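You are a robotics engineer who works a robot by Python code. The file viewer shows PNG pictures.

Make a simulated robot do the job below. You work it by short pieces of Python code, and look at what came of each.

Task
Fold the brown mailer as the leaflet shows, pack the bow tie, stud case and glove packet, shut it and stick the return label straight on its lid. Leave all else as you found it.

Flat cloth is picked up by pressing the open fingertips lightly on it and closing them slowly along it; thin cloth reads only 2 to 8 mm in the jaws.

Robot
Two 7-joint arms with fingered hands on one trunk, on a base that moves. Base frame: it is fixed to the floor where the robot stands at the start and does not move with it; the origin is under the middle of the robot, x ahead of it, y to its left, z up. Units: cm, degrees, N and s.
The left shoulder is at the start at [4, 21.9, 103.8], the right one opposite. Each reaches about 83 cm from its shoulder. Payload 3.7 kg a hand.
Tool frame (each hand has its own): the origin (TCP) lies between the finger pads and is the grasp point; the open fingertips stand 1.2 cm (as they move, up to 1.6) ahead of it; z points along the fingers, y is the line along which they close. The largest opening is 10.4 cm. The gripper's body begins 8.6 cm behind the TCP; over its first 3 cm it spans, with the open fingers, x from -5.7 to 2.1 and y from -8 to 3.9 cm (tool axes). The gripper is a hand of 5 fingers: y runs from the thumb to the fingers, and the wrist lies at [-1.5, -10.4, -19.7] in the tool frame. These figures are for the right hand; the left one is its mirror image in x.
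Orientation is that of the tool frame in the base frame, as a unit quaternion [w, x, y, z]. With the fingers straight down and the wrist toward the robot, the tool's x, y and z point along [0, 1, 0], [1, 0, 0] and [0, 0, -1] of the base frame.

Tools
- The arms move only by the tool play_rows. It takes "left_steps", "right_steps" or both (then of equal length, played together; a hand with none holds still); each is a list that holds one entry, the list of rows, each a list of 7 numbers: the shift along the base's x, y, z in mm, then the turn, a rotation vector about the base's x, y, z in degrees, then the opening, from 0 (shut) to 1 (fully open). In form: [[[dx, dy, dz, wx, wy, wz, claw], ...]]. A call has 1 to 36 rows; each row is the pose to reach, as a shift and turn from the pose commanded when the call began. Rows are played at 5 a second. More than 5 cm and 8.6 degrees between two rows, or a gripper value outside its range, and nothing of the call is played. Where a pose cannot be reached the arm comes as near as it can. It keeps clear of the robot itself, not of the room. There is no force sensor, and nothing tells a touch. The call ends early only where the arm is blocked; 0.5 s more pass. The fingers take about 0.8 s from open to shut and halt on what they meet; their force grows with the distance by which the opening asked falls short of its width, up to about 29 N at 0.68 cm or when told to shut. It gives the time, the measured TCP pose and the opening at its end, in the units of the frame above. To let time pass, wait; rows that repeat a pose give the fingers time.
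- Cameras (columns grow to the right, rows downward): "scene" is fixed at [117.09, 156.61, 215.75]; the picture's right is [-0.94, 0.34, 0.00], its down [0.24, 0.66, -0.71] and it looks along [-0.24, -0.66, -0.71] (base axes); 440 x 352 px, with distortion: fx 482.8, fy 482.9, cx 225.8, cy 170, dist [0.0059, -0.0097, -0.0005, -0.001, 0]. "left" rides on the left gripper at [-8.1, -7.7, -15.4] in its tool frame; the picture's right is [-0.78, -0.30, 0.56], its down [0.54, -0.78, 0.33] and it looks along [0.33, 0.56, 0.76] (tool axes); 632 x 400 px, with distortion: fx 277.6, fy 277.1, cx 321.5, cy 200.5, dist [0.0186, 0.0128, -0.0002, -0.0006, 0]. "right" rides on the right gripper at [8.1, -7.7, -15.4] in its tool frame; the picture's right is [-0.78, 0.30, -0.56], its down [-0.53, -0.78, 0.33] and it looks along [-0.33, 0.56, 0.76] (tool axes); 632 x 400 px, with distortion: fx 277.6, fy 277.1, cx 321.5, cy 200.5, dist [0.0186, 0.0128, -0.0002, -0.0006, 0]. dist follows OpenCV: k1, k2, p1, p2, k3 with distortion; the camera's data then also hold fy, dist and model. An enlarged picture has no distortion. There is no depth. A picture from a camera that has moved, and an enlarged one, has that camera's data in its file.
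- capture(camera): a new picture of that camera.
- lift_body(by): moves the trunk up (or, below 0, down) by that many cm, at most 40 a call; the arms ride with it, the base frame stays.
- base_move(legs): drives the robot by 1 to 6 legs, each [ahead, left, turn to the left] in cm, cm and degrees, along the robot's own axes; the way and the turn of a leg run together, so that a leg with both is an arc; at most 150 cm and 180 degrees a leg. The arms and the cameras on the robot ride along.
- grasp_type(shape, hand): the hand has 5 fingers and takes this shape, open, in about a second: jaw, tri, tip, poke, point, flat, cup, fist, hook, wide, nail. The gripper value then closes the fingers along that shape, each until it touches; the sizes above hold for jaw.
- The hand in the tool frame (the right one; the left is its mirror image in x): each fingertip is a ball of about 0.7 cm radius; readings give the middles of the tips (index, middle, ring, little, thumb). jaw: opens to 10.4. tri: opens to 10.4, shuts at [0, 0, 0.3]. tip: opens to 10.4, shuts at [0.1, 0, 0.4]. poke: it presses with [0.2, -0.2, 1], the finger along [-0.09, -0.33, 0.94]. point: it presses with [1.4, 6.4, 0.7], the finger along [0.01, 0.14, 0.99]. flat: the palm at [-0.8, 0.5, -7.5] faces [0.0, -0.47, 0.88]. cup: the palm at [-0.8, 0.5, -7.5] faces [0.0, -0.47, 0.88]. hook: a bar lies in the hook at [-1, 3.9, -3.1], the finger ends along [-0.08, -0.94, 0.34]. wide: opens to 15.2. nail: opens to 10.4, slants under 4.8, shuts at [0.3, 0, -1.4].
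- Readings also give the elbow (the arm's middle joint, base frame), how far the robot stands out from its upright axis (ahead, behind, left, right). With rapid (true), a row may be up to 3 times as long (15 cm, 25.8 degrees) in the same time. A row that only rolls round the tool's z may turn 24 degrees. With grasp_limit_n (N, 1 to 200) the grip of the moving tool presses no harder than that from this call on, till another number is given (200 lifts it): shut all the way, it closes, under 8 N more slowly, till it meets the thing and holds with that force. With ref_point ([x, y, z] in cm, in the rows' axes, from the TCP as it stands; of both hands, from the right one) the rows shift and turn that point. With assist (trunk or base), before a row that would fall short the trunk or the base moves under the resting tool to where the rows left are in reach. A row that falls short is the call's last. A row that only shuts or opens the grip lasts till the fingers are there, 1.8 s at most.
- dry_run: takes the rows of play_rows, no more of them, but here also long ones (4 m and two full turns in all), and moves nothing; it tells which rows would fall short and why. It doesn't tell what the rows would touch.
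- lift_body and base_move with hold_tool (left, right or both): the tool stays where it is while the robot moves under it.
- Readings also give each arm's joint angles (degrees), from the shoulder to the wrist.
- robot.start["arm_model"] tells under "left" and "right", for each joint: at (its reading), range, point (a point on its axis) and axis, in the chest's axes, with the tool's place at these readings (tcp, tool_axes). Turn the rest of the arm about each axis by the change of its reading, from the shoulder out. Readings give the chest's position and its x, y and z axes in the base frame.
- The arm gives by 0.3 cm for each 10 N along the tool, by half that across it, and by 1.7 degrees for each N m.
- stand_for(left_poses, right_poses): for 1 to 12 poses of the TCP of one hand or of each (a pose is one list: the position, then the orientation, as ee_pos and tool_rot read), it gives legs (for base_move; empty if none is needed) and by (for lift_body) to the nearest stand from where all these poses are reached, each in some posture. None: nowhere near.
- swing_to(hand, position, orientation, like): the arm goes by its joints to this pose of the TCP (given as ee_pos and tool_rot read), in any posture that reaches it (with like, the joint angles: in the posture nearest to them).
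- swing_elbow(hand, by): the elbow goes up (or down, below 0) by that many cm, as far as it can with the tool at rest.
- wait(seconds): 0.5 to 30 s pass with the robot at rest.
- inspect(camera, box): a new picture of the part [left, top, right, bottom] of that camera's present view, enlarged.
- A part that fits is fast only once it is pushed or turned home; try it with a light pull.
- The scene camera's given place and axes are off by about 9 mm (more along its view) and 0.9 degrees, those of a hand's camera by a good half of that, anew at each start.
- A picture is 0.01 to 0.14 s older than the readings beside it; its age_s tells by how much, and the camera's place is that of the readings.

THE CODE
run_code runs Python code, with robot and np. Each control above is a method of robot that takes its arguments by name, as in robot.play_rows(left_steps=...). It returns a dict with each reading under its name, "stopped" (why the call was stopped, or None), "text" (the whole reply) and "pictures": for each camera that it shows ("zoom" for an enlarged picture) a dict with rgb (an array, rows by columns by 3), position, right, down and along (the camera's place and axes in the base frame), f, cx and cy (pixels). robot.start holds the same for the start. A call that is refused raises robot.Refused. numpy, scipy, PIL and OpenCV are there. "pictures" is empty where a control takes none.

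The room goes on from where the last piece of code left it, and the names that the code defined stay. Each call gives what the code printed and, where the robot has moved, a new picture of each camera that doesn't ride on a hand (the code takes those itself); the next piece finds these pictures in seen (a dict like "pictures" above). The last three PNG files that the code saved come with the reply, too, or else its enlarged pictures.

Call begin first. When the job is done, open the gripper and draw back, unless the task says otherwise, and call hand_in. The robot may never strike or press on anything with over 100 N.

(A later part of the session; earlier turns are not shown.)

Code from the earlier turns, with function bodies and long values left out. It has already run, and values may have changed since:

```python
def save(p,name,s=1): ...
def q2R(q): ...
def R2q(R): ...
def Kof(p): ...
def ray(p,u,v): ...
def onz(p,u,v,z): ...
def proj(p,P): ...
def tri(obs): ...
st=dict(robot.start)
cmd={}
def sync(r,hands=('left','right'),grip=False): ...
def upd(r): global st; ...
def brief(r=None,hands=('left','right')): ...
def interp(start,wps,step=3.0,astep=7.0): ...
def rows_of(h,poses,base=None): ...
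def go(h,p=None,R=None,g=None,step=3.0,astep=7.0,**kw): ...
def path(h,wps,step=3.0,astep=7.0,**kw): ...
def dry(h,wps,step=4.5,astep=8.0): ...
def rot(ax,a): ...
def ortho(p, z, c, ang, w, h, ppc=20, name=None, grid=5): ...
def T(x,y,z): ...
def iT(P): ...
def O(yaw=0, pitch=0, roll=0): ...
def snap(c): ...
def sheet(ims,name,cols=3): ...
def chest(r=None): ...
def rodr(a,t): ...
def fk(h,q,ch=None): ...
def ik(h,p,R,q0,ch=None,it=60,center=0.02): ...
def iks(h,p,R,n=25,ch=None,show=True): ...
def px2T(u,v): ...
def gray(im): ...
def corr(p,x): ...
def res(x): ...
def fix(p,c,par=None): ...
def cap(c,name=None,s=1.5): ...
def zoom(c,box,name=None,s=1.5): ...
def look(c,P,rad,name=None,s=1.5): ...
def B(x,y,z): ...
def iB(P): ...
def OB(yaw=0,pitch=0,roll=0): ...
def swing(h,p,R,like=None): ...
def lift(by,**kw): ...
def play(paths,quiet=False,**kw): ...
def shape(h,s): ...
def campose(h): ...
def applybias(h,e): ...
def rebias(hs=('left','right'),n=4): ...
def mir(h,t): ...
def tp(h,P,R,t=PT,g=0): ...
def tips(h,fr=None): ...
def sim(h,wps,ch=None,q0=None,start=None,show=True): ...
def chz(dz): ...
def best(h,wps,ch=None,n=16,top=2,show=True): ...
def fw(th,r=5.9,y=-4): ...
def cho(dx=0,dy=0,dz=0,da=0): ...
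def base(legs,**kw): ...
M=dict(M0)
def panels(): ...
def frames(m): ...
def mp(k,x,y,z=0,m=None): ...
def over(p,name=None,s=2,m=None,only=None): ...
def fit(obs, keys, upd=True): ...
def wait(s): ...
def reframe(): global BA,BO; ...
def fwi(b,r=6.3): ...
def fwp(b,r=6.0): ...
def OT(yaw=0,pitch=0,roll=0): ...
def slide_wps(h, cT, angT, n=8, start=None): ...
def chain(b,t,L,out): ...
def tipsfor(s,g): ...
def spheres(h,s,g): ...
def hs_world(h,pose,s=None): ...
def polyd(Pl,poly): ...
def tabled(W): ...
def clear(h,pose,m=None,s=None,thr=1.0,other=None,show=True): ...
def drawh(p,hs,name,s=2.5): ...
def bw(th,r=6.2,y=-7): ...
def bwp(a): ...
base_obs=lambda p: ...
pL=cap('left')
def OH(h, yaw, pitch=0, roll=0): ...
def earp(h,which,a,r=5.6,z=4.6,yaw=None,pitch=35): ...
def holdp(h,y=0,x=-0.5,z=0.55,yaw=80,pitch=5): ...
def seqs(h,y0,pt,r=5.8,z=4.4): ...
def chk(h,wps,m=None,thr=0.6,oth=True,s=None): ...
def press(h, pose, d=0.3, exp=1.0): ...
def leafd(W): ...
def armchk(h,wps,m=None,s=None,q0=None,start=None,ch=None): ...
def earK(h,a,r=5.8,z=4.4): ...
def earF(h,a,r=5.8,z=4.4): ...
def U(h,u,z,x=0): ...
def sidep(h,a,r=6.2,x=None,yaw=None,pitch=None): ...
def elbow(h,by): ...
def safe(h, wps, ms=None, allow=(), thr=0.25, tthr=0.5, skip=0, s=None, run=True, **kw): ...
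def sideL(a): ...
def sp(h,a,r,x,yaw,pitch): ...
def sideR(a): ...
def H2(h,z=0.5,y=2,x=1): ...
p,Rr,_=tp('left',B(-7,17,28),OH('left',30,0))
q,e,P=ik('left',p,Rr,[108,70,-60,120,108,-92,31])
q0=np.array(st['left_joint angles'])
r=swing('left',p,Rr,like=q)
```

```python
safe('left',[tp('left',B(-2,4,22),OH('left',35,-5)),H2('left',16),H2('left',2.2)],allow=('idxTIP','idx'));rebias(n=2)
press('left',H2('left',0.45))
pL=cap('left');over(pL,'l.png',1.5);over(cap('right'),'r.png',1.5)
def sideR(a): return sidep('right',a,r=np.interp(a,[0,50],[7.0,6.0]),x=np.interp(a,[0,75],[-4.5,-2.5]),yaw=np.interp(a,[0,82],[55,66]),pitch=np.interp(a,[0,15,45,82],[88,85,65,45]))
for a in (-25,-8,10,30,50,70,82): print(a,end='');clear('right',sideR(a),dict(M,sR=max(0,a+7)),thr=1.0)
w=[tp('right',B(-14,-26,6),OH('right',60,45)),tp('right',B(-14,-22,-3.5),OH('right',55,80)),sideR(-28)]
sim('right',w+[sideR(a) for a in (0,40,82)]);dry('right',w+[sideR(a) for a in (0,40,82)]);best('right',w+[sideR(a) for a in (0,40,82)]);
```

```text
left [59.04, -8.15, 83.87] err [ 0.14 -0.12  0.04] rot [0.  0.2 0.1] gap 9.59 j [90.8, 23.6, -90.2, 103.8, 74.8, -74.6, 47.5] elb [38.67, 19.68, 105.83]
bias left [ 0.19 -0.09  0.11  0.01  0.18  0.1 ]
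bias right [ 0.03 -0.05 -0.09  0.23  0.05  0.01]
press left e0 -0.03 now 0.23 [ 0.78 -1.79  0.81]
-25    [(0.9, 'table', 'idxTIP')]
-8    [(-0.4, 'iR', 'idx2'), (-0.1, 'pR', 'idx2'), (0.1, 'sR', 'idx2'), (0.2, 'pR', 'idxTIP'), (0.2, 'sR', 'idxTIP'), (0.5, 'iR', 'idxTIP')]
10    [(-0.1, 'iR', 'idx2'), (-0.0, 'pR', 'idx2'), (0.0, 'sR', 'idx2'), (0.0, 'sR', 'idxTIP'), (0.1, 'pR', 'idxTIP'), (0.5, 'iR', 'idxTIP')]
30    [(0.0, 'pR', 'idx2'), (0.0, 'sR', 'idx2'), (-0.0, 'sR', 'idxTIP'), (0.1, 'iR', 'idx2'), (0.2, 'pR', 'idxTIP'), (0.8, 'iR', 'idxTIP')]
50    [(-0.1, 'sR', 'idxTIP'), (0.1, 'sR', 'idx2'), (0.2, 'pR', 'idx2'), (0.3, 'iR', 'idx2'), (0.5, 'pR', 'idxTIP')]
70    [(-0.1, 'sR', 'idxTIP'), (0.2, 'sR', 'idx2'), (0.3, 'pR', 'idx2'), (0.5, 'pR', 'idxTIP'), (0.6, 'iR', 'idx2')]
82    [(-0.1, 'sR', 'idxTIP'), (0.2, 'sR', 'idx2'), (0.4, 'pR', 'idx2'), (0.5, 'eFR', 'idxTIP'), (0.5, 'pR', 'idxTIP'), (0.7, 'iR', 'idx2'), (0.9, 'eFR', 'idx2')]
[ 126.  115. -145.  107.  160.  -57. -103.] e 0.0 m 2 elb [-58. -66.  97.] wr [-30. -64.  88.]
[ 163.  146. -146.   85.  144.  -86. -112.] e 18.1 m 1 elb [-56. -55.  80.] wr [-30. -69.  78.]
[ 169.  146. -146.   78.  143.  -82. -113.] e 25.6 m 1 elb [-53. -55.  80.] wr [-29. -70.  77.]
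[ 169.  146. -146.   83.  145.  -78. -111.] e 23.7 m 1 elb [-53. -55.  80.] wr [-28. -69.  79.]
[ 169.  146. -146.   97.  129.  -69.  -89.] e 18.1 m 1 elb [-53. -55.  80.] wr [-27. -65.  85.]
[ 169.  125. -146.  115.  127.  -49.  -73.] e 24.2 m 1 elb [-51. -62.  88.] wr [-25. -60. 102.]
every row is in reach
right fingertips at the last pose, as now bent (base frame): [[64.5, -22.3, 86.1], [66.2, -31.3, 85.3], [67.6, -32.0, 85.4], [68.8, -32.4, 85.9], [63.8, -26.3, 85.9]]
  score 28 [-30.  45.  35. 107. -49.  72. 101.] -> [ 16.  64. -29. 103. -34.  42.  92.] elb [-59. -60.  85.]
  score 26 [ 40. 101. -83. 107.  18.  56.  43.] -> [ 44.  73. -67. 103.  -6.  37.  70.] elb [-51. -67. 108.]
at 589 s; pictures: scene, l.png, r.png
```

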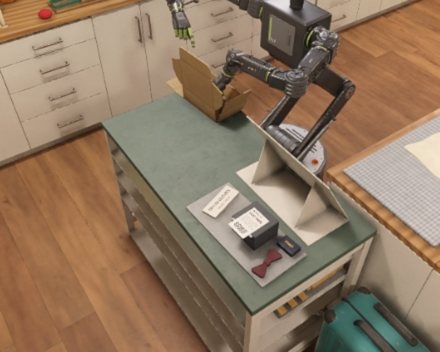

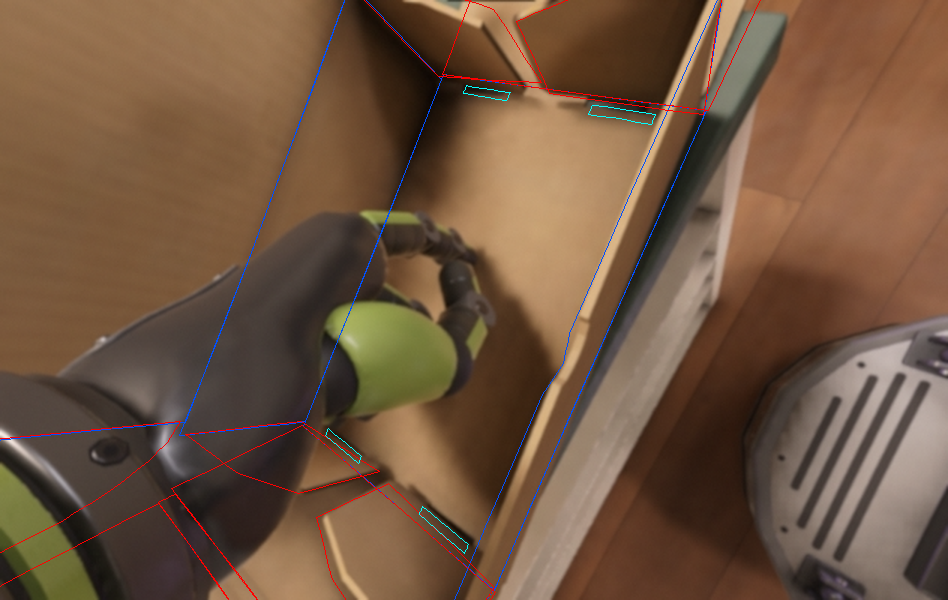

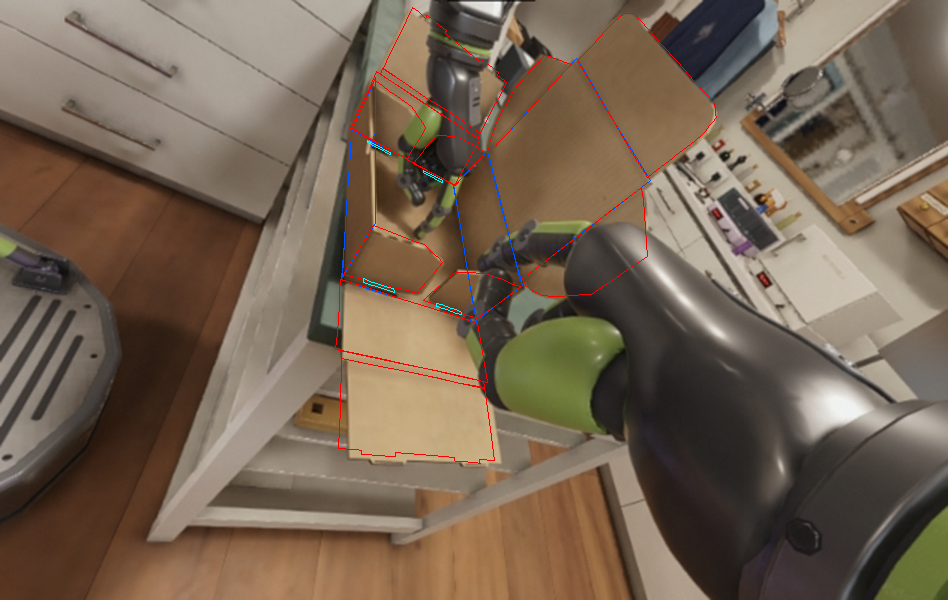

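```python
pR=cap('right')
fit([(pR,1.5,348,459,'iR',-6.95,-26.5),(pR,1.5,495,463,'iR',6.95,-26.5),(pL,1.5,445,528,'base',-4,11.15),(pL,1.5,583,322,'F',-14.7,-1),(pR,1.5,375,226,'F',-14.7,-11.55),(pR,1.5,542,57,'dL',26.5,17),(pR,1.5,522,287,'K',14.6,-11.55),(pL,1.5,442,77,'base',7.55,-11.5)],['x','y','yaw','F','K']);reframe()
safe('right',[tp('right',B(-6,-24,9),OH('right',65,25))])
elbow('right',-16)
w=[tp('right',B(-14,-26,6),OH('right',60,45)),tp('right',B(-14,-22,-3.5),OH('right',55,80)),sideR(-28)]
sim('right',w+[sideR(a) for a in (0,40,82)])
safe('right',w,allow=('idxTIP',),run=False)
```

```text
{'x': -0.01, 'y': -0.3, 'yaw': 0.99, 'F': 84.11, 'K': 86.63} res [-3. -4.  3.  0.  4. -3. -0.  1. -0.  1.  2. -3.  2.  1. -2. -0.]
B at T [-10.49 -12.58  80.  ] ang 6.189386837787005
right [66.67, -40.37, 86.42] err [ 0.26 -0.22  0.08] rot [-0.1 -0.2 -0.4] gap 9.62 j [90.5, 89.8, -100.2, 101.7, 149.9, -53.5, -80.9] elb [40.65, -71.33, 105.18]
right [66.66, -40.38, 86.43] err [ 0.25 -0.23  0.09] rot [-0.1 -0.2 -0.4] gap 9.62 j [91.8, 90.1, -99.0, 102.0, 148.8, -54.8, -78.2] elb [40.56, -71.09, 103.7]
[ 123.  112. -141.  106.  162.  -58. -103.] e 0.0 m 2 elb [-57. -66.  97.] wr [-29. -65.  88.]
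[ 164.  146. -146.   85.  144.  -86. -110.] e 17.0 m 1 elb [-56. -55.  79.] wr [-30. -69.  77.]
[ 169.  146. -146.   79.  143.  -82. -111.] e 24.7 m 1 elb [-53. -55.  78.] wr [-28. -70.  76.]
[ 169.  146. -146.   84.  145.  -78. -109.] e 22.8 m 1 elb [-53. -55.  78.] wr [-28. -69.  78.]
[ 169.  146. -146.   96.  129.  -70.  -87.] e 17.2 m 1 elb [-53. -55.  78.] wr [-27. -65.  84.]
[ 165.  112. -146.  117.  145.  -41.  -85.] e 26.4 m 1 elb [-50. -66.  93.] wr [-25. -58. 105.]
at 594 s; pictures: scene
```

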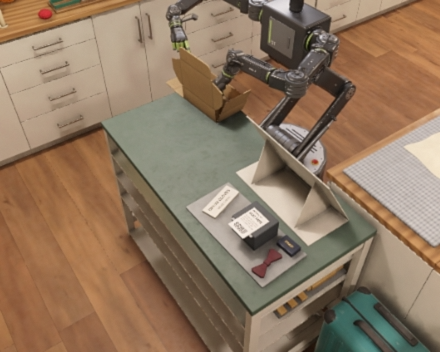

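```python
def jswing(h,pose,like,run=True,mind=4):
    p,Rr,g=pose;q,e,P=ik(h,p,Rr,like,center=0.02);q0=np.array(st[h+'_joint angles']);worst=99
    for t in np.linspace(0,1,15):
        pp,RR,P,A=fk(h,q0+(q-q0)*t);o='left' if h=='right' else 'right'
        c=clear(h,(pp,RR,cmd[h][2]),thr=8,other=(tuple(cmd[o]),),show=False);W,r,N=hs_world(h,(pp,RR,cmd[h][2]))
        worst=min([worst,(leafd(W)-r).min()]+[x[0] for x in c])
    print('target',np.round(q),'e %.2f'%e,'clearance %.1f'%worst)
    if run:
        if worst<mind or e>0.3: raise RuntimeError('no swing')
        swing(h,p,Rr,like=q)
        if np.abs(np.array(st[h+'_joint angles'])-q).max()>40: raise RuntimeError('other posture')
safe('right',[tp('right',B(-14,-30,12),OH('right',55,30))])
jswing('right',tp('right',B(-16,-27,4),OH('right',55,55)),[-20,40,20,110,120,-70,-90])
w=[tp('right',B(-14,-22,-3.5),OH('right',55,80)),sideR(-28)]
sim('right',w+[sideR(a) for a in (0,40,82)])
safe('right',w,allow=('idxTIP',));rebias('right',2);print(tips('right')[0])
```

```text
right [59.83, -48.21, 89.02] err [-0.19  0.15  0.17] rot [-0.1 -0.3 -0.1] gap 9.62 j [91.9, 113.3, -96.7, 111.9, 152.9, -58.2, -80.7] elb [28.0, -73.7, 103.3]
target [-22.  27.  42. 103. 126. -85. -79.] e 0.00 clearance 6.4
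right [57.51, -44.4, 78.81] err [-0.06  0.05 -0.03] rot [-0.1 -0.2 -0. ] gap 9.62 j [-27.4, 32.5, 38.8, 102.7, 132.3, -79.5, -84.3] elb [24.14, -62.4, 80.16]
[  -8.   10.   32.   76.  130.  -98. -103.] e 0.0 m 17 elb [-54. -43.  73.] wr [-30. -57.  63.]
[   9.    6.   28.   58.  125.  -98. -110.] e 0.0 m 17 elb [-45. -39.  73.] wr [-20. -50.  61.]
[   8.    6.   29.   67.  126.  -94. -103.] e 0.0 m 21 elb [-46. -39.  73.] wr [-20. -51.  64.]
[  4.  15.  22.  89. 116. -82. -83.] e 0.0 m 33 elb [-47. -44.  74.] wr [-19. -53.  76.]
[ 10.  30.   9. 103. 104. -75. -61.] e 0.0 m 40 elb [-44. -51.  77.] wr [-17. -51.  88.]
right [66.09, -28.98, 70.54] err [-0.05 -0.19 -0.08] rot [-0.1  0.1  0. ] gap 9.62 j [7.4, 10.4, 20.0, 57.6, 133.4, -94.7, -113.1] elb [35.99, -46.44, 73.18]
bias right [ 0.04 -0.11  0.   -0.04  0.03 -0.02]
[ -4.3  -18.25  -3.2 ]
at 604 s; pictures: scene
```

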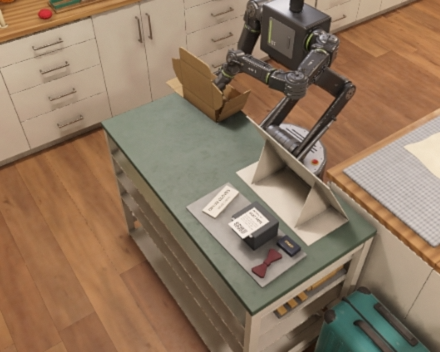

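```python
go('left',cmd['left'][0]-np.array([0,0,0.15]),quiet=True)
A=[-15,-5,5,15,25,35,45,55,65,75]
safe('right',[sideR(a) for a in A],lambda i,t:dict(M,sR=max(0,A[i]-10*(1-t)+8)),allow=('idx',),step=0.8,astep=3);brief(hands=('left',))
over(cap('left'),'l.png',1.5,dict(M,sR=83));over(cap('right'),'r.png',1.5,dict(M,sR=83));
```

```text
right [66.28, -27.42, 81.34] err [0.11 0.02 0.08] rot [ 0.2  0.  -0. ] gap 0.01 j [6.5, 34.4, 7.0, 100.6, 112.6, -68.8, -67.6] elb [38.89, -57.64, 78.25]
left [58.8, -8.16, 82.41] err [-0.1  -0.13  0.46] rot [-0.8 -1.4  0. ] gap 0.0 j [90.0, 24.6, -90.0, 105.6, 72.7, -73.6, 48.7] elb [38.33, 19.98, 103.95]
at 610 s; pictures: scene, l.png, r.png
```

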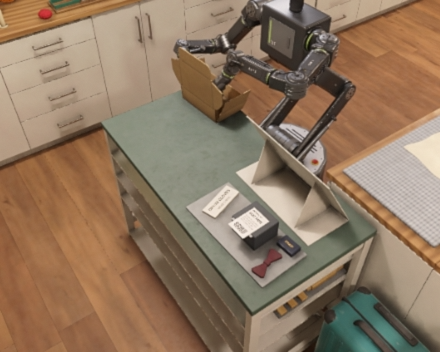

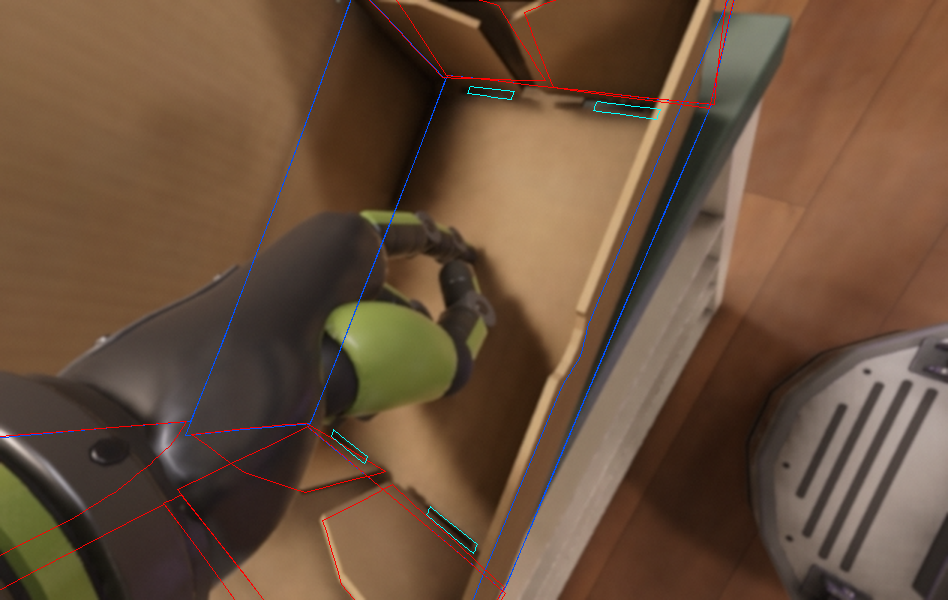

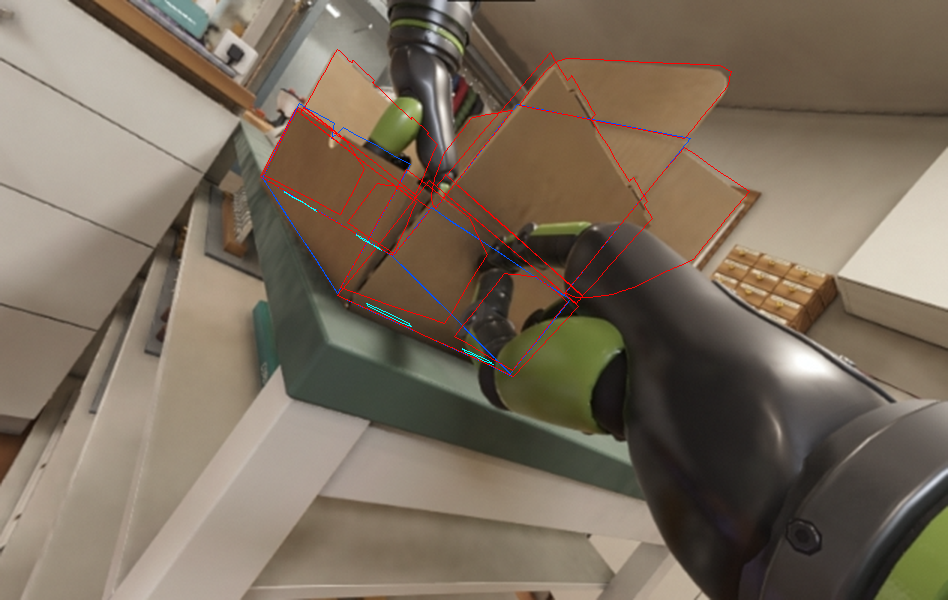

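```python
path('right',[sideR(80),sideR(83.5)],step=0.5);p1=cap('right');wait(30);brief()
path('right',[sideR(60),sidep('right',50,9,-2.5,66,40)],step=1,quiet=True)
M['sR']=70
safe('right',[tp('right',U('right',-9,11,-2.5),OH('right',75,30))])
pR=cap('right');over(pR,'r.png',1.5);over(p1,'a.png',1.5,dict(M,sR=90));over(look('scene',B(0,0,8),22),'b.png',2.5);
```

```text
right [66.05, -27.14, 81.85] err [ 0.13 -0.24  0.14] rot [ 0.3 -0.  -0. ] gap 9.6 j [8.3, 36.5, 4.9, 102.5, 110.1, -68.4, -63.6] elb [39.76, -58.26, 79.19]
left [58.78, -8.11, 82.43] err [-0.12 -0.08  0.48] rot [-0.5 -1.5  0.2] gap 0.0 j [90.1, 24.7, -90.0, 105.7, 72.7, -73.7, 48.9] elb [38.21, 20.15, 104.04]
right [65.89, -27.01, 81.58] err [-0.03 -0.11 -0.13] rot [0.4 0.  0.1] gap 9.6 j [8.3, 36.4, 4.8, 102.5, 110.1, -68.5, -63.7] elb [39.49, -57.62, 79.04]
right [69.39, -35.42, 87.8] err [-0.19  0.07 -0.05] rot [0.4 0.2 0.1] gap 0.0 j [28.5, 50.6, -0.9, 89.7, 114.2, -88.9, -59.1] elb [47.12, -61.37, 87.3]
at 644 s; pictures: scene, r.png, a.png, b.png
```

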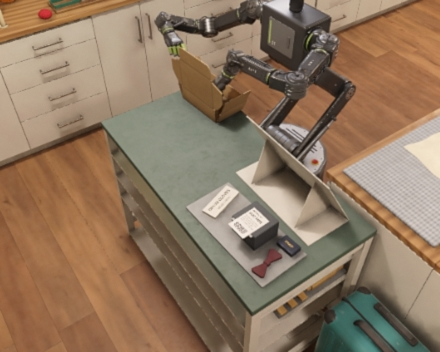

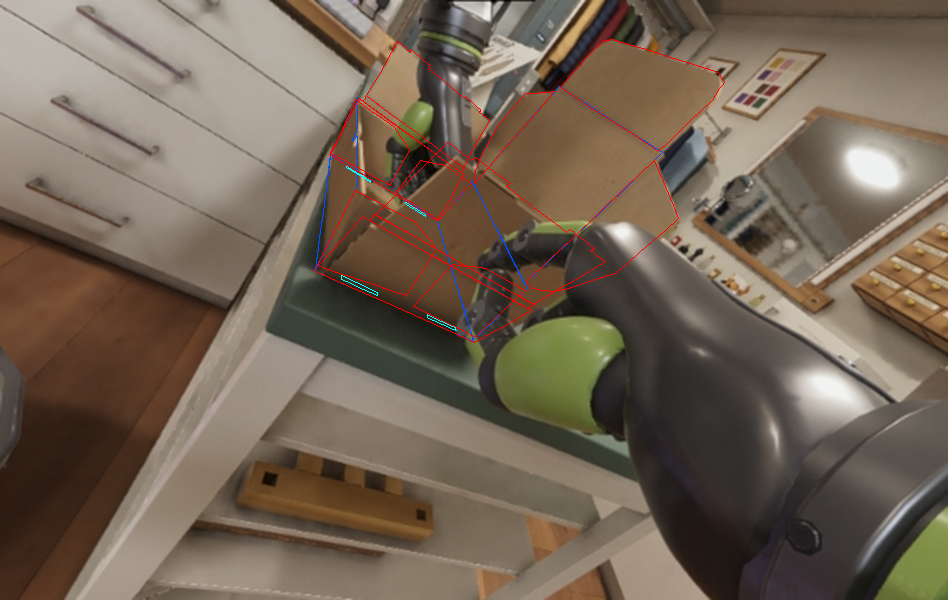

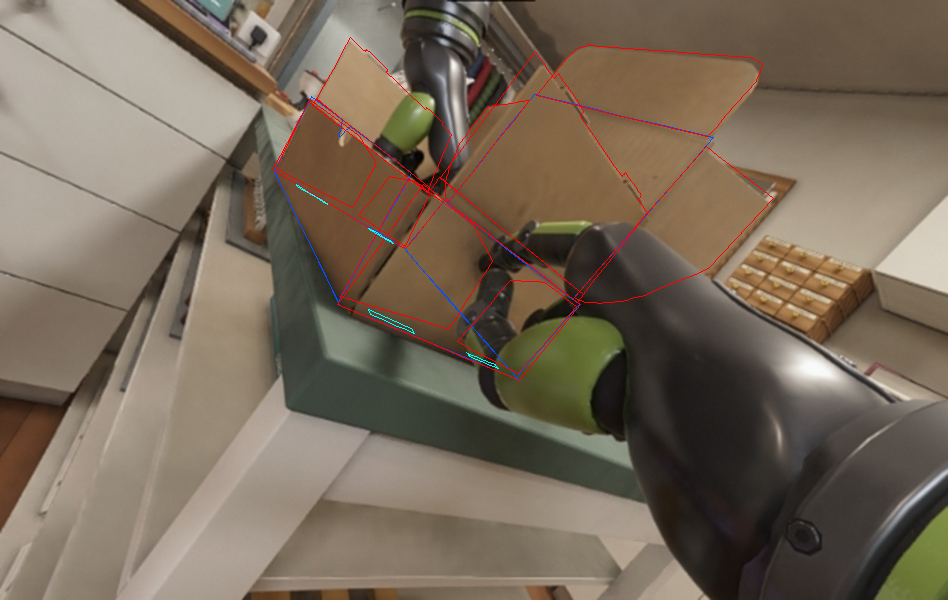

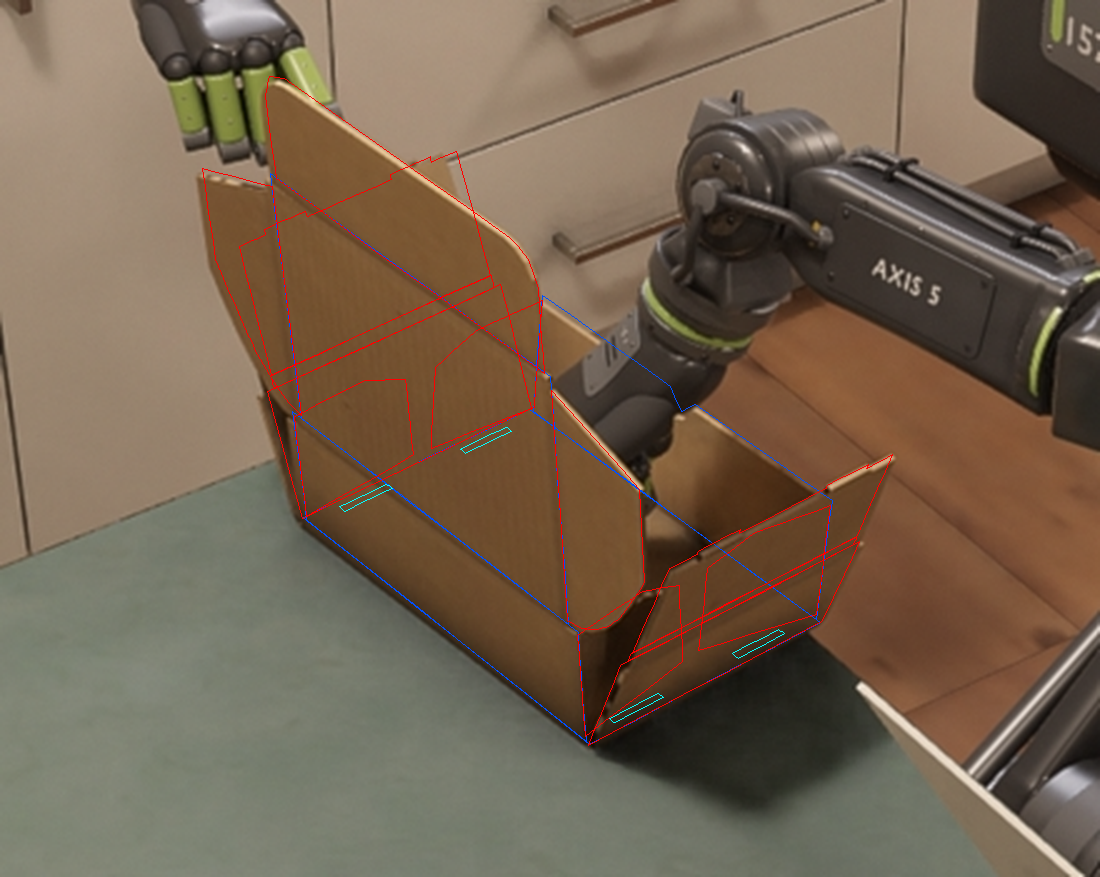

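```python
M.update(sR=69,F=85,eKR=92)
Hl=holdp('left',y=4,x=1,z=0.4,yaw=35,pitch=-15)
safe('left',[H2('left',2.2),holdp('left',y=4,x=1,z=2.2,yaw=35,pitch=-15)],allow=('idxTIP','idx'),quiet=True);press('left',Hl)
def rollp(h,f,r=5.7,x=-0.7):
    t=np.radians(f);return tp(h,U(h,0.25+r*np.sin(t),7.35+r*np.cos(t),x),OH(h,80,np.interp(f,[-10,60,120],[35,10,-20])))
def rollm(n,f):
    f=f+9
    return dict(M,**({'s'+n:max(69,90+f*0.45)} if f<0 else {'s'+n:90,'p'+n:f/2,'i'+n:f/2}))
for f in (-10,20,50,80,100,120): print(f,end='');clear('right',rollp('right',f),rollm('R',f),thr=1.0,other=(tuple(cmd['left']),))
F_=[-30,-20,-10,0,10,20,30,40,50]
w=[tp('right',U('right',-7.5,12,-0.7),OH('right',80,35))]+[rollp('right',f) for f in F_]
sim('right',w[::3]+[rollp('right',120)])
```

```text
press left e0 -0.09 now 0.38 [0.84 4.22 0.95]
-10    [(-0.2, 'iR', 'idxTIP'), (0.0, 'iR', 'idx2')]
20    [(-0.3, 'iR', 'idxTIP'), (0.1, 'iR', 'idx2')]
50    [(-0.4, 'iR', 'idxTIP'), (0.2, 'iR', 'idx2')]
80    [(-0.4, 'iR', 'idxTIP'), (0.2, 'iR', 'idx2')]
100    [(-0.4, 'iR', 'idxTIP'), (0.2, 'iR', 'idx2')]
120    [(-0.4, 'iR', 'idxTIP'), (0.2, 'iR', 'idx2'), (0.7, 'iR', 'thumb2'), (0.7, 'pR', 'thumb2'), (0.8, 'iR', 'mid1'), (0.8, 'pR', 'mid1'), (0.9, 'iR', 'ring1'), (0.9, 'pR', 'ring1')]
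[ 37.  48.  -9.  81. 118. -90. -64.] e 0.0 m 25 elb [-35. -58.  88.] wr [ -8. -57.  99.]
[ 38.  45. -13.  91. 115. -82. -57.] e 0.0 m 33 elb [-34. -56.  87.] wr [ -9. -50. 100.]
[ 47.  46. -24.  95. 109. -81. -47.] e 0.0 m 34 elb [-32. -56.  90.] wr [ -9. -46. 104.]
[ 57.  47. -36.  98. 103. -81. -40.] e 0.0 m 34 elb [-30. -56.  93.] wr [ -9. -41. 106.]
[ 85.  39. -74.  94.  95. -88. -26.] e 0.0 m 27 elb [-24. -52. 102.] wr [ -8. -28. 109.]
at 646 s; pictures: scene
```

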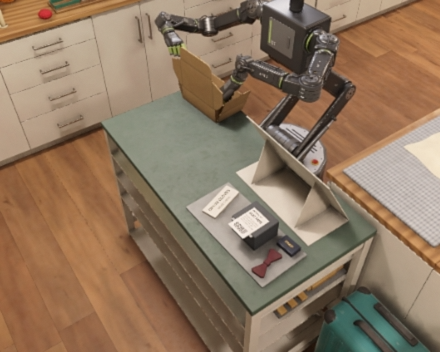

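```python
safe('right',w,lambda i,t:dict(M) if i==0 else (dict(M,sR=69+12*t) if i==1 else rollm('R',F_[i-1]-10*(1-t))),allow=('idx',),step=0.8,astep=3);brief(hands=('left',))
m=rollm('R',50)
over(look('right',U('right',1,8,-5),9),'r.png',1.5,m);over(cap('left'),'l.png',1.5,m);
```

```text
right [67.2, -22.4, 89.68] err [0.06 0.16 0.14] rot [0.4 0.1 0.1] gap 0.0 j [51.2, 39.8, -24.8, 97.5, 96.6, -89.3, -38.6] elb [54.04, -53.95, 90.01]
left [56.78, -2.59, 82.42] err [-0.11  0.17  0.33] rot [-0.6 -1.1 -0.5] gap 0.01 j [91.0, 34.8, -90.8, 111.0, 74.8, -72.2, 44.5] elb [34.32, 23.51, 104.52]
at 652 s; pictures: scene, r.png, l.png
```

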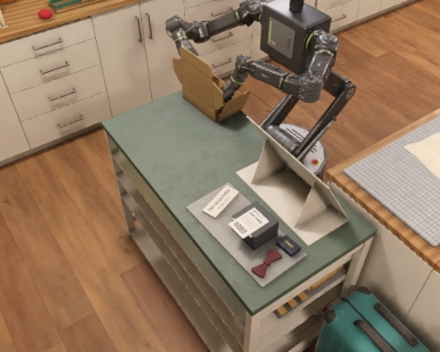

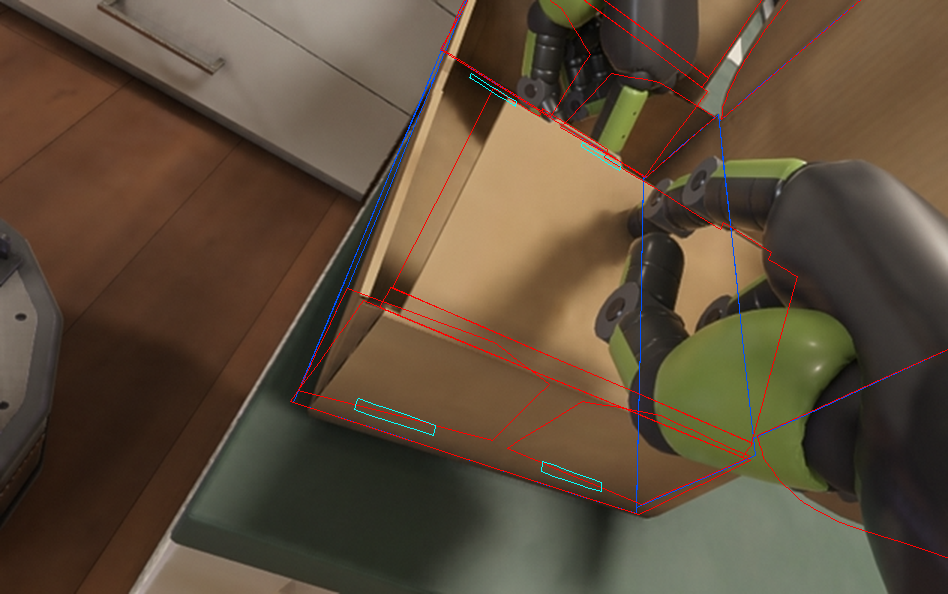

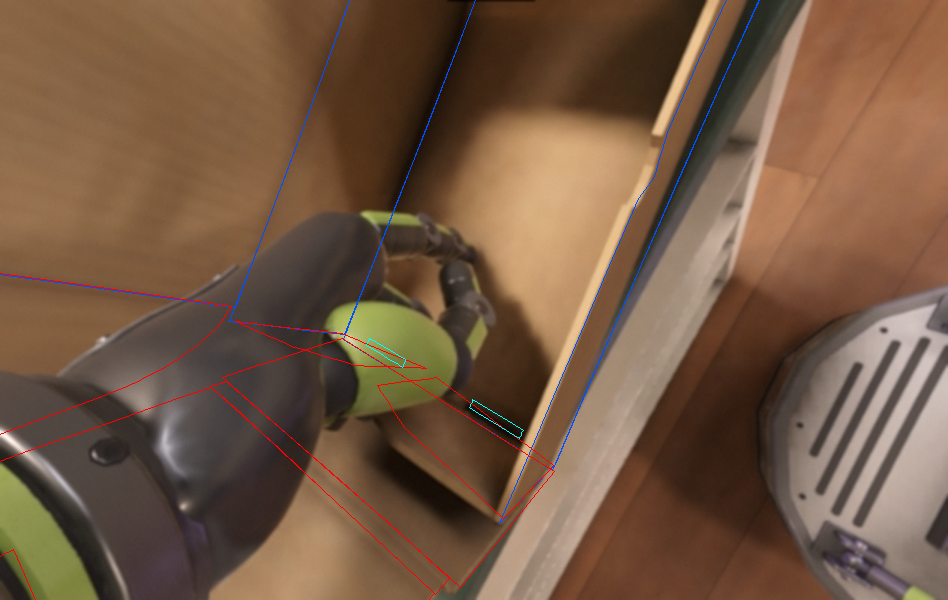

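```python
clear('left',tuple(cmd['left']),thr=2)
over(look('scene',B(0,8,5),11),'a.png',2.5,m);look('left',B(-4,11,5),6,'l.png');
```

```text
[(-0.7, 'eKL', 'lit1'), (-0.6, 'base', 'idxTIP'), (-0.6, 'eFL', 'ring2'), (-0.3, 'table', 'idxTIP'), (-0.0, 'base', 'idx2'), (0.2, 'eFL', 'lit2'), (0.2, 'eKL', 'ring1'), (0.9, 'eFL', 'mid2')]
at 652 s; pictures: a.png, l.png
```

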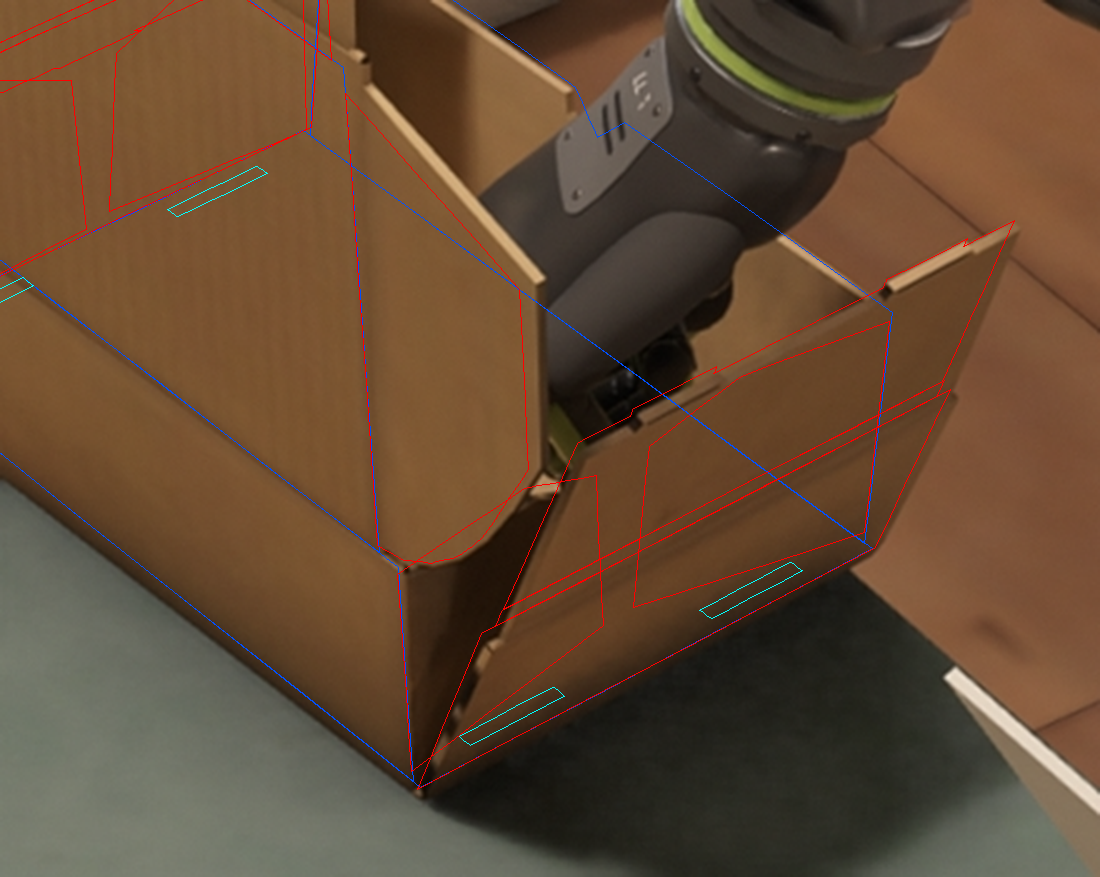

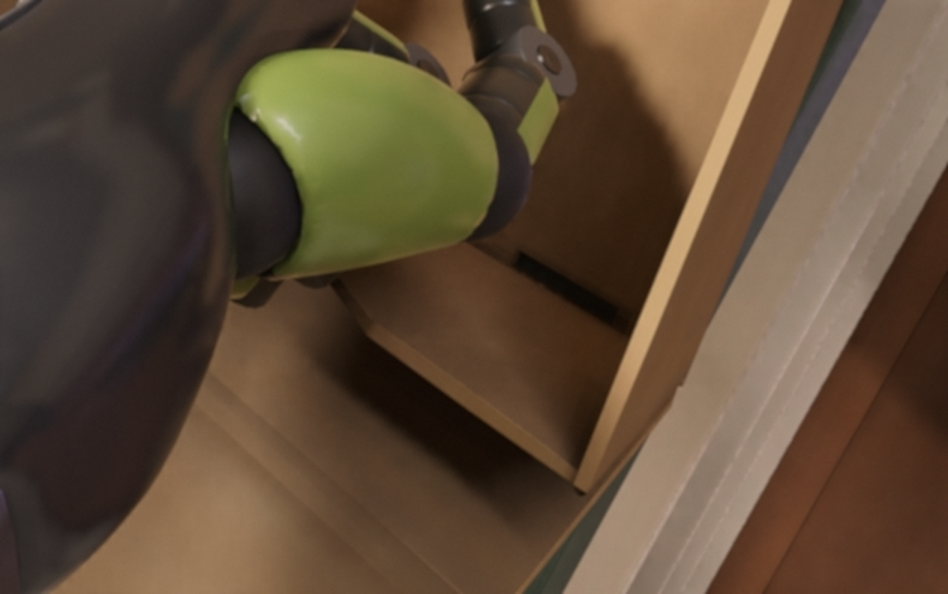

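```python
M.update(x=0.2,y=0.1,F=86.5,K=88);reframe()
F_=[60,70,80,90,100,110]
safe('right',[rollp('right',f) for f in F_],lambda i,t:rollm('R',F_[i]-10*(1-t)),allow=('idx',),step=0.8,astep=3);brief(hands=('left',))
m=rollm('R',110)
over(look('right',U('right',1,7,-4),8),'r.png',1.5,m);over(cap('left'),'l.png',1.5,m);over(look('scene',B(-3,-8,7),11),'a.png',2,m);
```

```text
B at T [-10.3  -12.46  80.  ] ang 6.189386837787005
right [66.92, -21.35, 87.09] err [-0.03  0.08  0.06] rot [0.6 0.2 0.1] gap 9.61 j [65.8, 32.8, -44.4, 95.1, 81.8, -102.2, -28.3] elb [57.86, -48.84, 94.16]
left [56.82, -2.75, 82.43] err [-0.07  0.01  0.34] rot [-0.6 -1.2 -0.5] gap 0.01 j [90.9, 34.7, -90.9, 111.0, 74.6, -72.1, 44.6] elb [34.46, 23.92, 104.4]
at 655 s; pictures: scene, r.png, l.png, a.png
```

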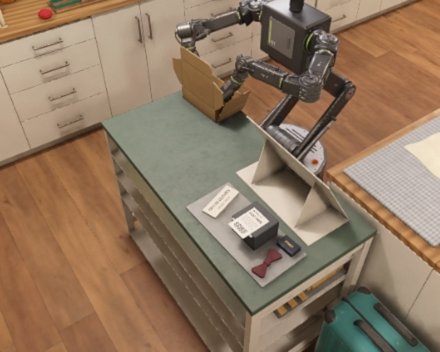

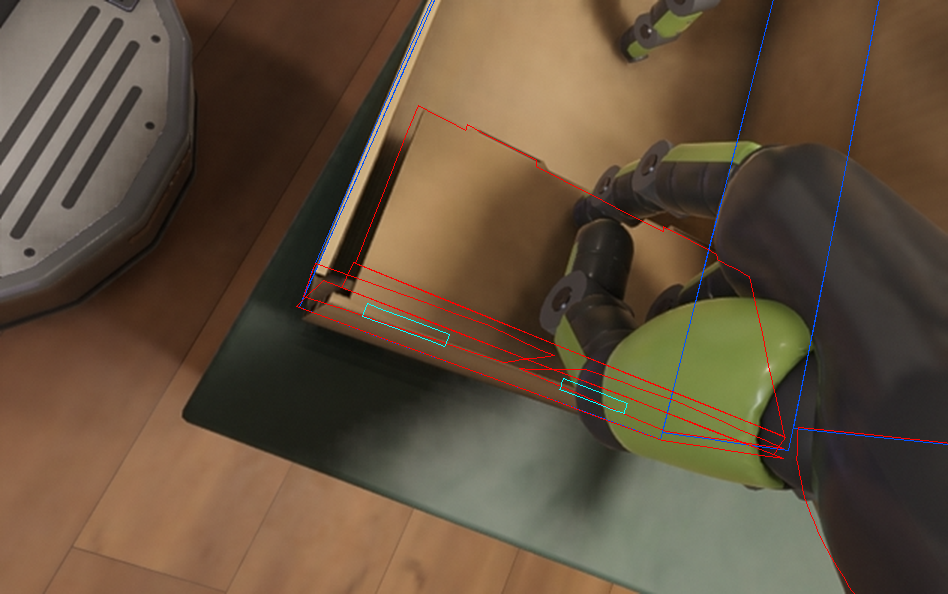

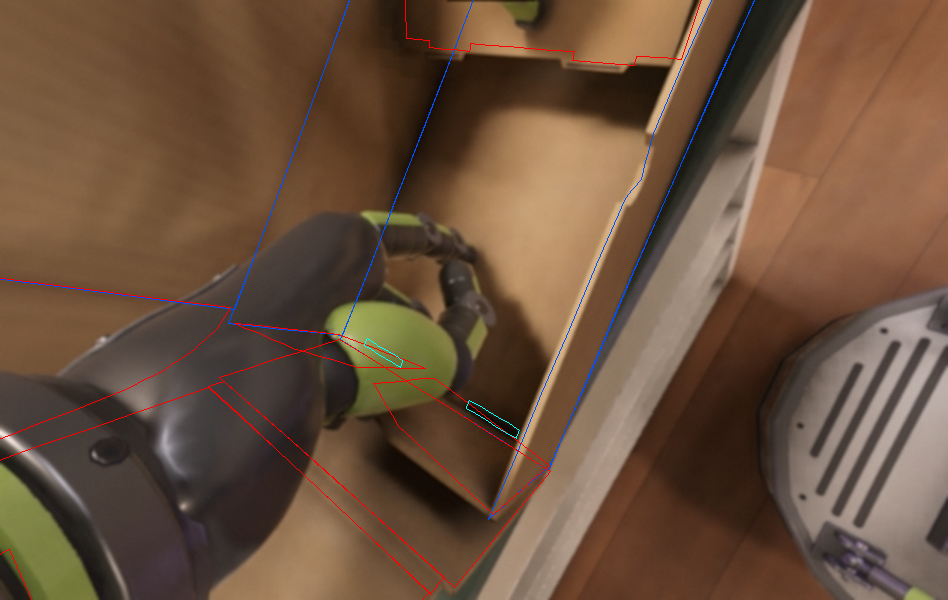

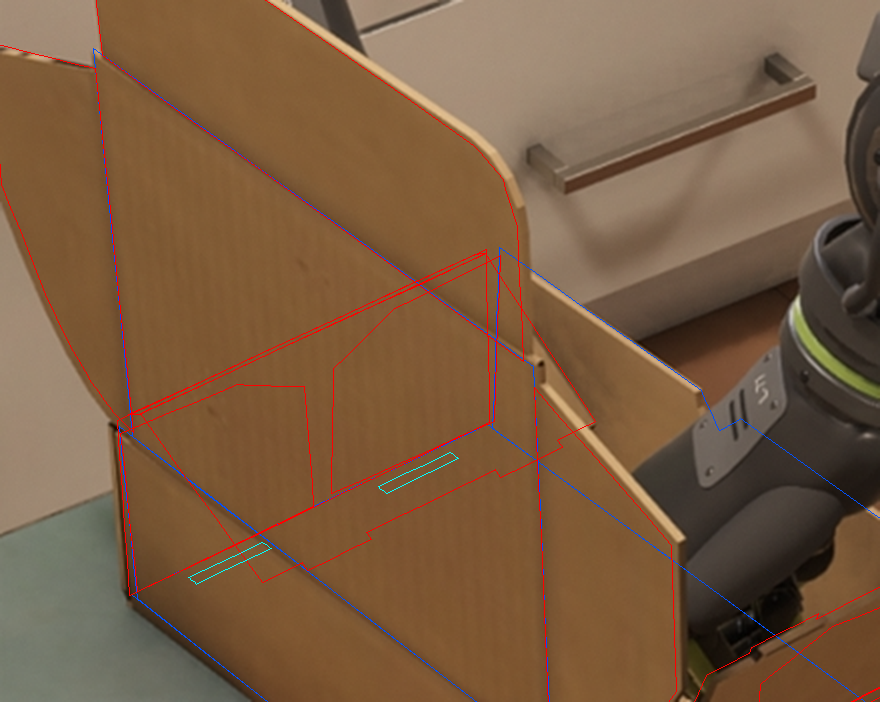

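```python
safe('right',[rollp('right',120)],lambda i,t:rollm('R',110+10*t),allow=('idx','thumb2','mid1','ring1'),step=0.6,astep=3);wait(15)
path('right',[rollp('right',f) for f in (105,90,75,60)],step=1,astep=4,quiet=True)
safe('right',[tp('right',U('right',1,16,-1),OH('right',80,10))],dict(M,sR=72,pR=50,iR=50))
m=dict(M,sR=72,pR=50,iR=50)
pR=look('right',U('right',1,7,-3),10);over(pR,'r.png',1.5,m);pL=cap('left');over(pL,'l.png',1.5,m);
```

```text
right [67.13, -21.47, 86.87] err [0.07 0.19 0.22] rot [ 0.2  0.3 -0.1] gap 0.03 j [70.5, 32.9, -51.8, 93.8, 82.4, -102.1, -26.8] elb [58.5, -48.47, 96.31]
right [68.45, -25.67, 95.0] err [0.17 0.3  0.09] rot [0.  0.  0.2] gap 9.61 j [63.2, 44.9, -30.6, 93.1, 103.1, -93.6, -37.5] elb [55.57, -55.04, 95.32]
at 674 s; pictures: scene, r.png, l.png
```

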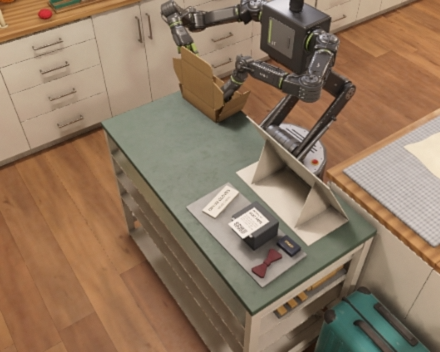

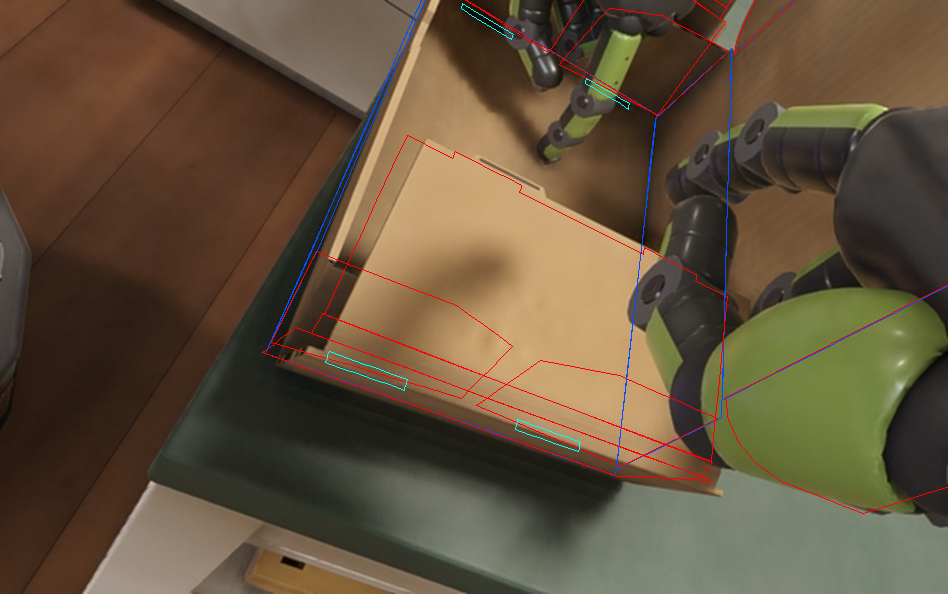

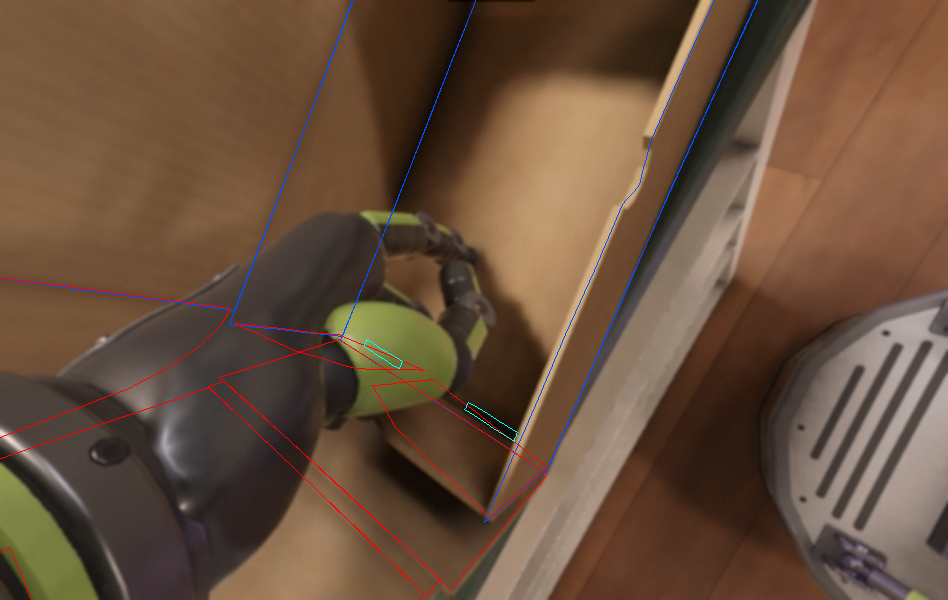

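```python
M.update(sR=70,pR=52,iR=52)
fit([(pR,1.5,427,140,'iR',-6.95,-26.5),(pR,1.5,330,261,'F',-14.7,-11.55),(pR,1.5,722,494,'sR',7.65,-18.9),(pR,1.5,657,115,'base',7.55,11.5),(pL,1.5,648,140,'F',-14.7,-1),(pL,1.5,493,519,'F',-14.7,11.55),(pR,1.5,617,477,'base',7.6,-11.85),(pL,1.5,342,336,'base',7.55,11.5)],['x','y','yaw','F','sR','iR'])
reframe()
def pinchp(h,fb,tb,x=-1.3):
    fb=np.array(fb,float);tb=np.array(tb,float);d=fb-tb;L=np.linalg.norm(d);pt=np.degrees(np.arctan2(d[1],d[0]));g=max(0,(L-1.4)/10.4)
    R=OH(h,90,pt);c=(fb+tb)/2;return (U(h,c[0],c[1],x)-R@np.array([0,0,0.33]),R,g)
def fball(f,r=5.0):
    t=np.radians(f);return np.array([0.7,7.25])+r*np.array([np.sin(t),np.cos(t)])+0.85*np.array([-np.cos(t),np.sin(t)])
def pin(h,f): return pinchp(h,fball(f,np.interp(f,[100,180],[5.2,4.9])),(-0.85,np.interp(f,[100,135,180],[4.8,3.6,2.4])))
def pinm(n,f): return dict(M,**{'s'+n:90,'p'+n:min(90,f/2+10),'i'+n:f-min(90,f/2+10)})
P0=pinchp('right',(3.6,9.3),(-3.8,5.3));clear('right',P0,s='jaw',thr=1)
for f in (100,120,135,150,165,180):
    p=pin('right',f);print(f,'g %.2f'%p[2],end='');clear('right',p,pinm('R',f),'jaw',thr=0.8,other=(holdp('left',y=2.3,x=1,z=1,yaw=35,pitch=-15),))
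clear('left',holdp('left',y=2.3,x=1,z=0.6,yaw=35,pitch=-15),dict(M,eFL=97),thr=1.5)
sim('right',[P0]+[pin('right',f) for f in (100,140,180)]);
```

```text
{'x': 0.2, 'y': 0.0, 'yaw': 1.22, 'F': 85.88, 'sR': 67.72, 'iR': 38.74} res [-1. -1. -1. -3. -4. -0. -1.  2.  0. -7. -3.  1.  9. -2.  0.  2.]
B at T [-10.1  -12.43  80.  ] ang 7.407397174456882
    [(-0.8, 'iR', 'mid2'), (-0.8, 'iR', 'ringTIP'), (-0.7, 'iR', 'idx2'), (-0.4, 'iR', 'idxTIP'), (-0.4, 'iR', 'midTIP'), (-0.2, 'iR', 'ring2'), (0.6, 'iR', 'litTIP'), (0.7, 'sR', 'thumbTIP')]
100 g 0.56    [(-0.5, 'iR', 'idxTIP'), (-0.4, 'iR', 'midTIP'), (-0.0, 'sR', 'thumbTIP'), (0.1, 'iR', 'ringTIP'), (0.2, 'iR', 'idx2'), (0.2, 'iR', 'mid2'), (0.4, 'sR', 'thumb2'), (0.5, 'eFR', 'thumbTIP')]
120 g 0.49    [(-0.3, 'iR', 'idxTIP'), (-0.3, 'iR', 'midTIP'), (-0.0, 'sR', 'thumbTIP'), (0.2, 'iR', 'ringTIP'), (0.3, 'iR', 'idx2'), (0.3, 'iR', 'mid2'), (0.3, 'sR', 'thumb2'), (0.5, 'eFR', 'thumbTIP')]
135 g 0.42    [(-0.2, 'iR', 'idxTIP'), (-0.1, 'iR', 'midTIP'), (-0.0, 'sR', 'thumbTIP'), (0.2, 'iR', 'ringTIP'), (0.3, 'sR', 'thumb2'), (0.4, 'iR', 'idx2'), (0.5, 'iR', 'mid2'), (0.6, 'eFR', 'thumbTIP')]
150 g 0.33    [(-0.1, 'iR', 'idxTIP'), (-0.0, 'iR', 'midTIP'), (0.0, 'sR', 'thumbTIP'), (0.1, 'iR', 'ringTIP'), (0.3, 'sR', 'thumb2'), (0.5, 'iR', 'idx2'), (0.6, 'eFR', 'thumbTIP'), (0.6, 'iR', 'mid2')]
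165 g 0.22    [(-0.1, 'iR', 'idxTIP'), (0.0, 'iR', 'midTIP'), (0.0, 'iR', 'ringTIP'), (-0.0, 'sR', 'thumbTIP'), (0.3, 'sR', 'thumb2'), (0.5, 'eFR', 'thumbTIP'), (0.5, 'iR', 'idx2'), (0.6, 'iR', 'mid2')]
180 g 0.10    [(-0.3, 'sR', 'thumbTIP'), (-0.2, 'iR', 'idxTIP'), (-0.2, 'iR', 'midTIP'), (-0.2, 'iR', 'ringTIP'), (-0.1, 'eFR', 'idxTIP'), (-0.1, 'eFR', 'midTIP'), (-0.0, 'eKR', 'ringTIP'), (0.1, 'eKR', 'midTIP')]
    [(-0.5, 'base', 'idxTIP'), (-0.1, 'table', 'idxTIP'), (0.1, 'base', 'idx2'), (0.8, 'eFL', 'lit2'), (0.8, 'eKL', 'lit1'), (1.1, 'eFL', 'ring2')]
[ 49.  42. -32.  89. 116. -82. -60.] e 0.0 m 33 elb [-31. -55.  89.] wr [ -6. -43. 100.]
[ 54.  41. -39.  92. 108. -80. -53.] e 0.0 m 35 elb [-29. -53.  91.] wr [ -7. -38. 101.]
[ 63.  41. -52.  94. 101. -81. -47.] e 0.0 m 34 elb [-27. -53.  94.] wr [ -7. -34. 103.]
[ 66.  42. -57.  94.  99. -82. -47.] e 0.0 m 33 elb [-27. -54.  95.] wr [ -7. -34. 103.]
at 674 s; pictures: none, as the robot has not moved
```

```python
def Hl(z,y=2.2): return holdp('left',y=y,x=1,z=z,yaw=35,pitch=-15)
path('left',[(cmd['left'][0]+np.array([0,0,1.8]),None,None),Hl(2.2)],step=1.5,quiet=True);press('left',Hl(0.45))
safe('right',[tp('right',U('right',-1,21,-2),OH('right',85,20))],quiet=True)
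shape('right','jaw')
P0=pinchp('right',(3.0,11.3),(-3.9,5.8));print(P0[2])
Pu=(P0[0]+P0[1]@np.array([0,0,-6.]),P0[1],P0[2])
safe('right',[Pu],quiet=True);rebias('right',2);safe('right',[P0],allow=('idx','mid','ring'),step=1.5)
over(cap('right'),'r.png',1.5);over(cap('left'),'l.png',1.5);
```

```text
press left e0 -0.18 now 0.27 [0.92 2.25 0.97]
jaw [[0.54, 5.65, 0.34], [-1.03, 5.53, 0.54], [-2.66, 4.84, 0.26], [-4.25, 4.74, -1.43], [0.16, -5.3, 0.21]] 9.8
0.7138299391713762
bias right [-0.09  0.06  0.06  0.3   0.22  0.15]
right [66.73, -21.6, 88.75] err [ 0.17  0.03 -0.06] rot [-0.3 -0.   0.2] gap 7.38 j [42.6, 37.9, -20.3, 85.7, 118.4, -85.9, -62.1] elb [52.37, -53.78, 86.73]
at 683 s; pictures: scene, r.png, l.png
```

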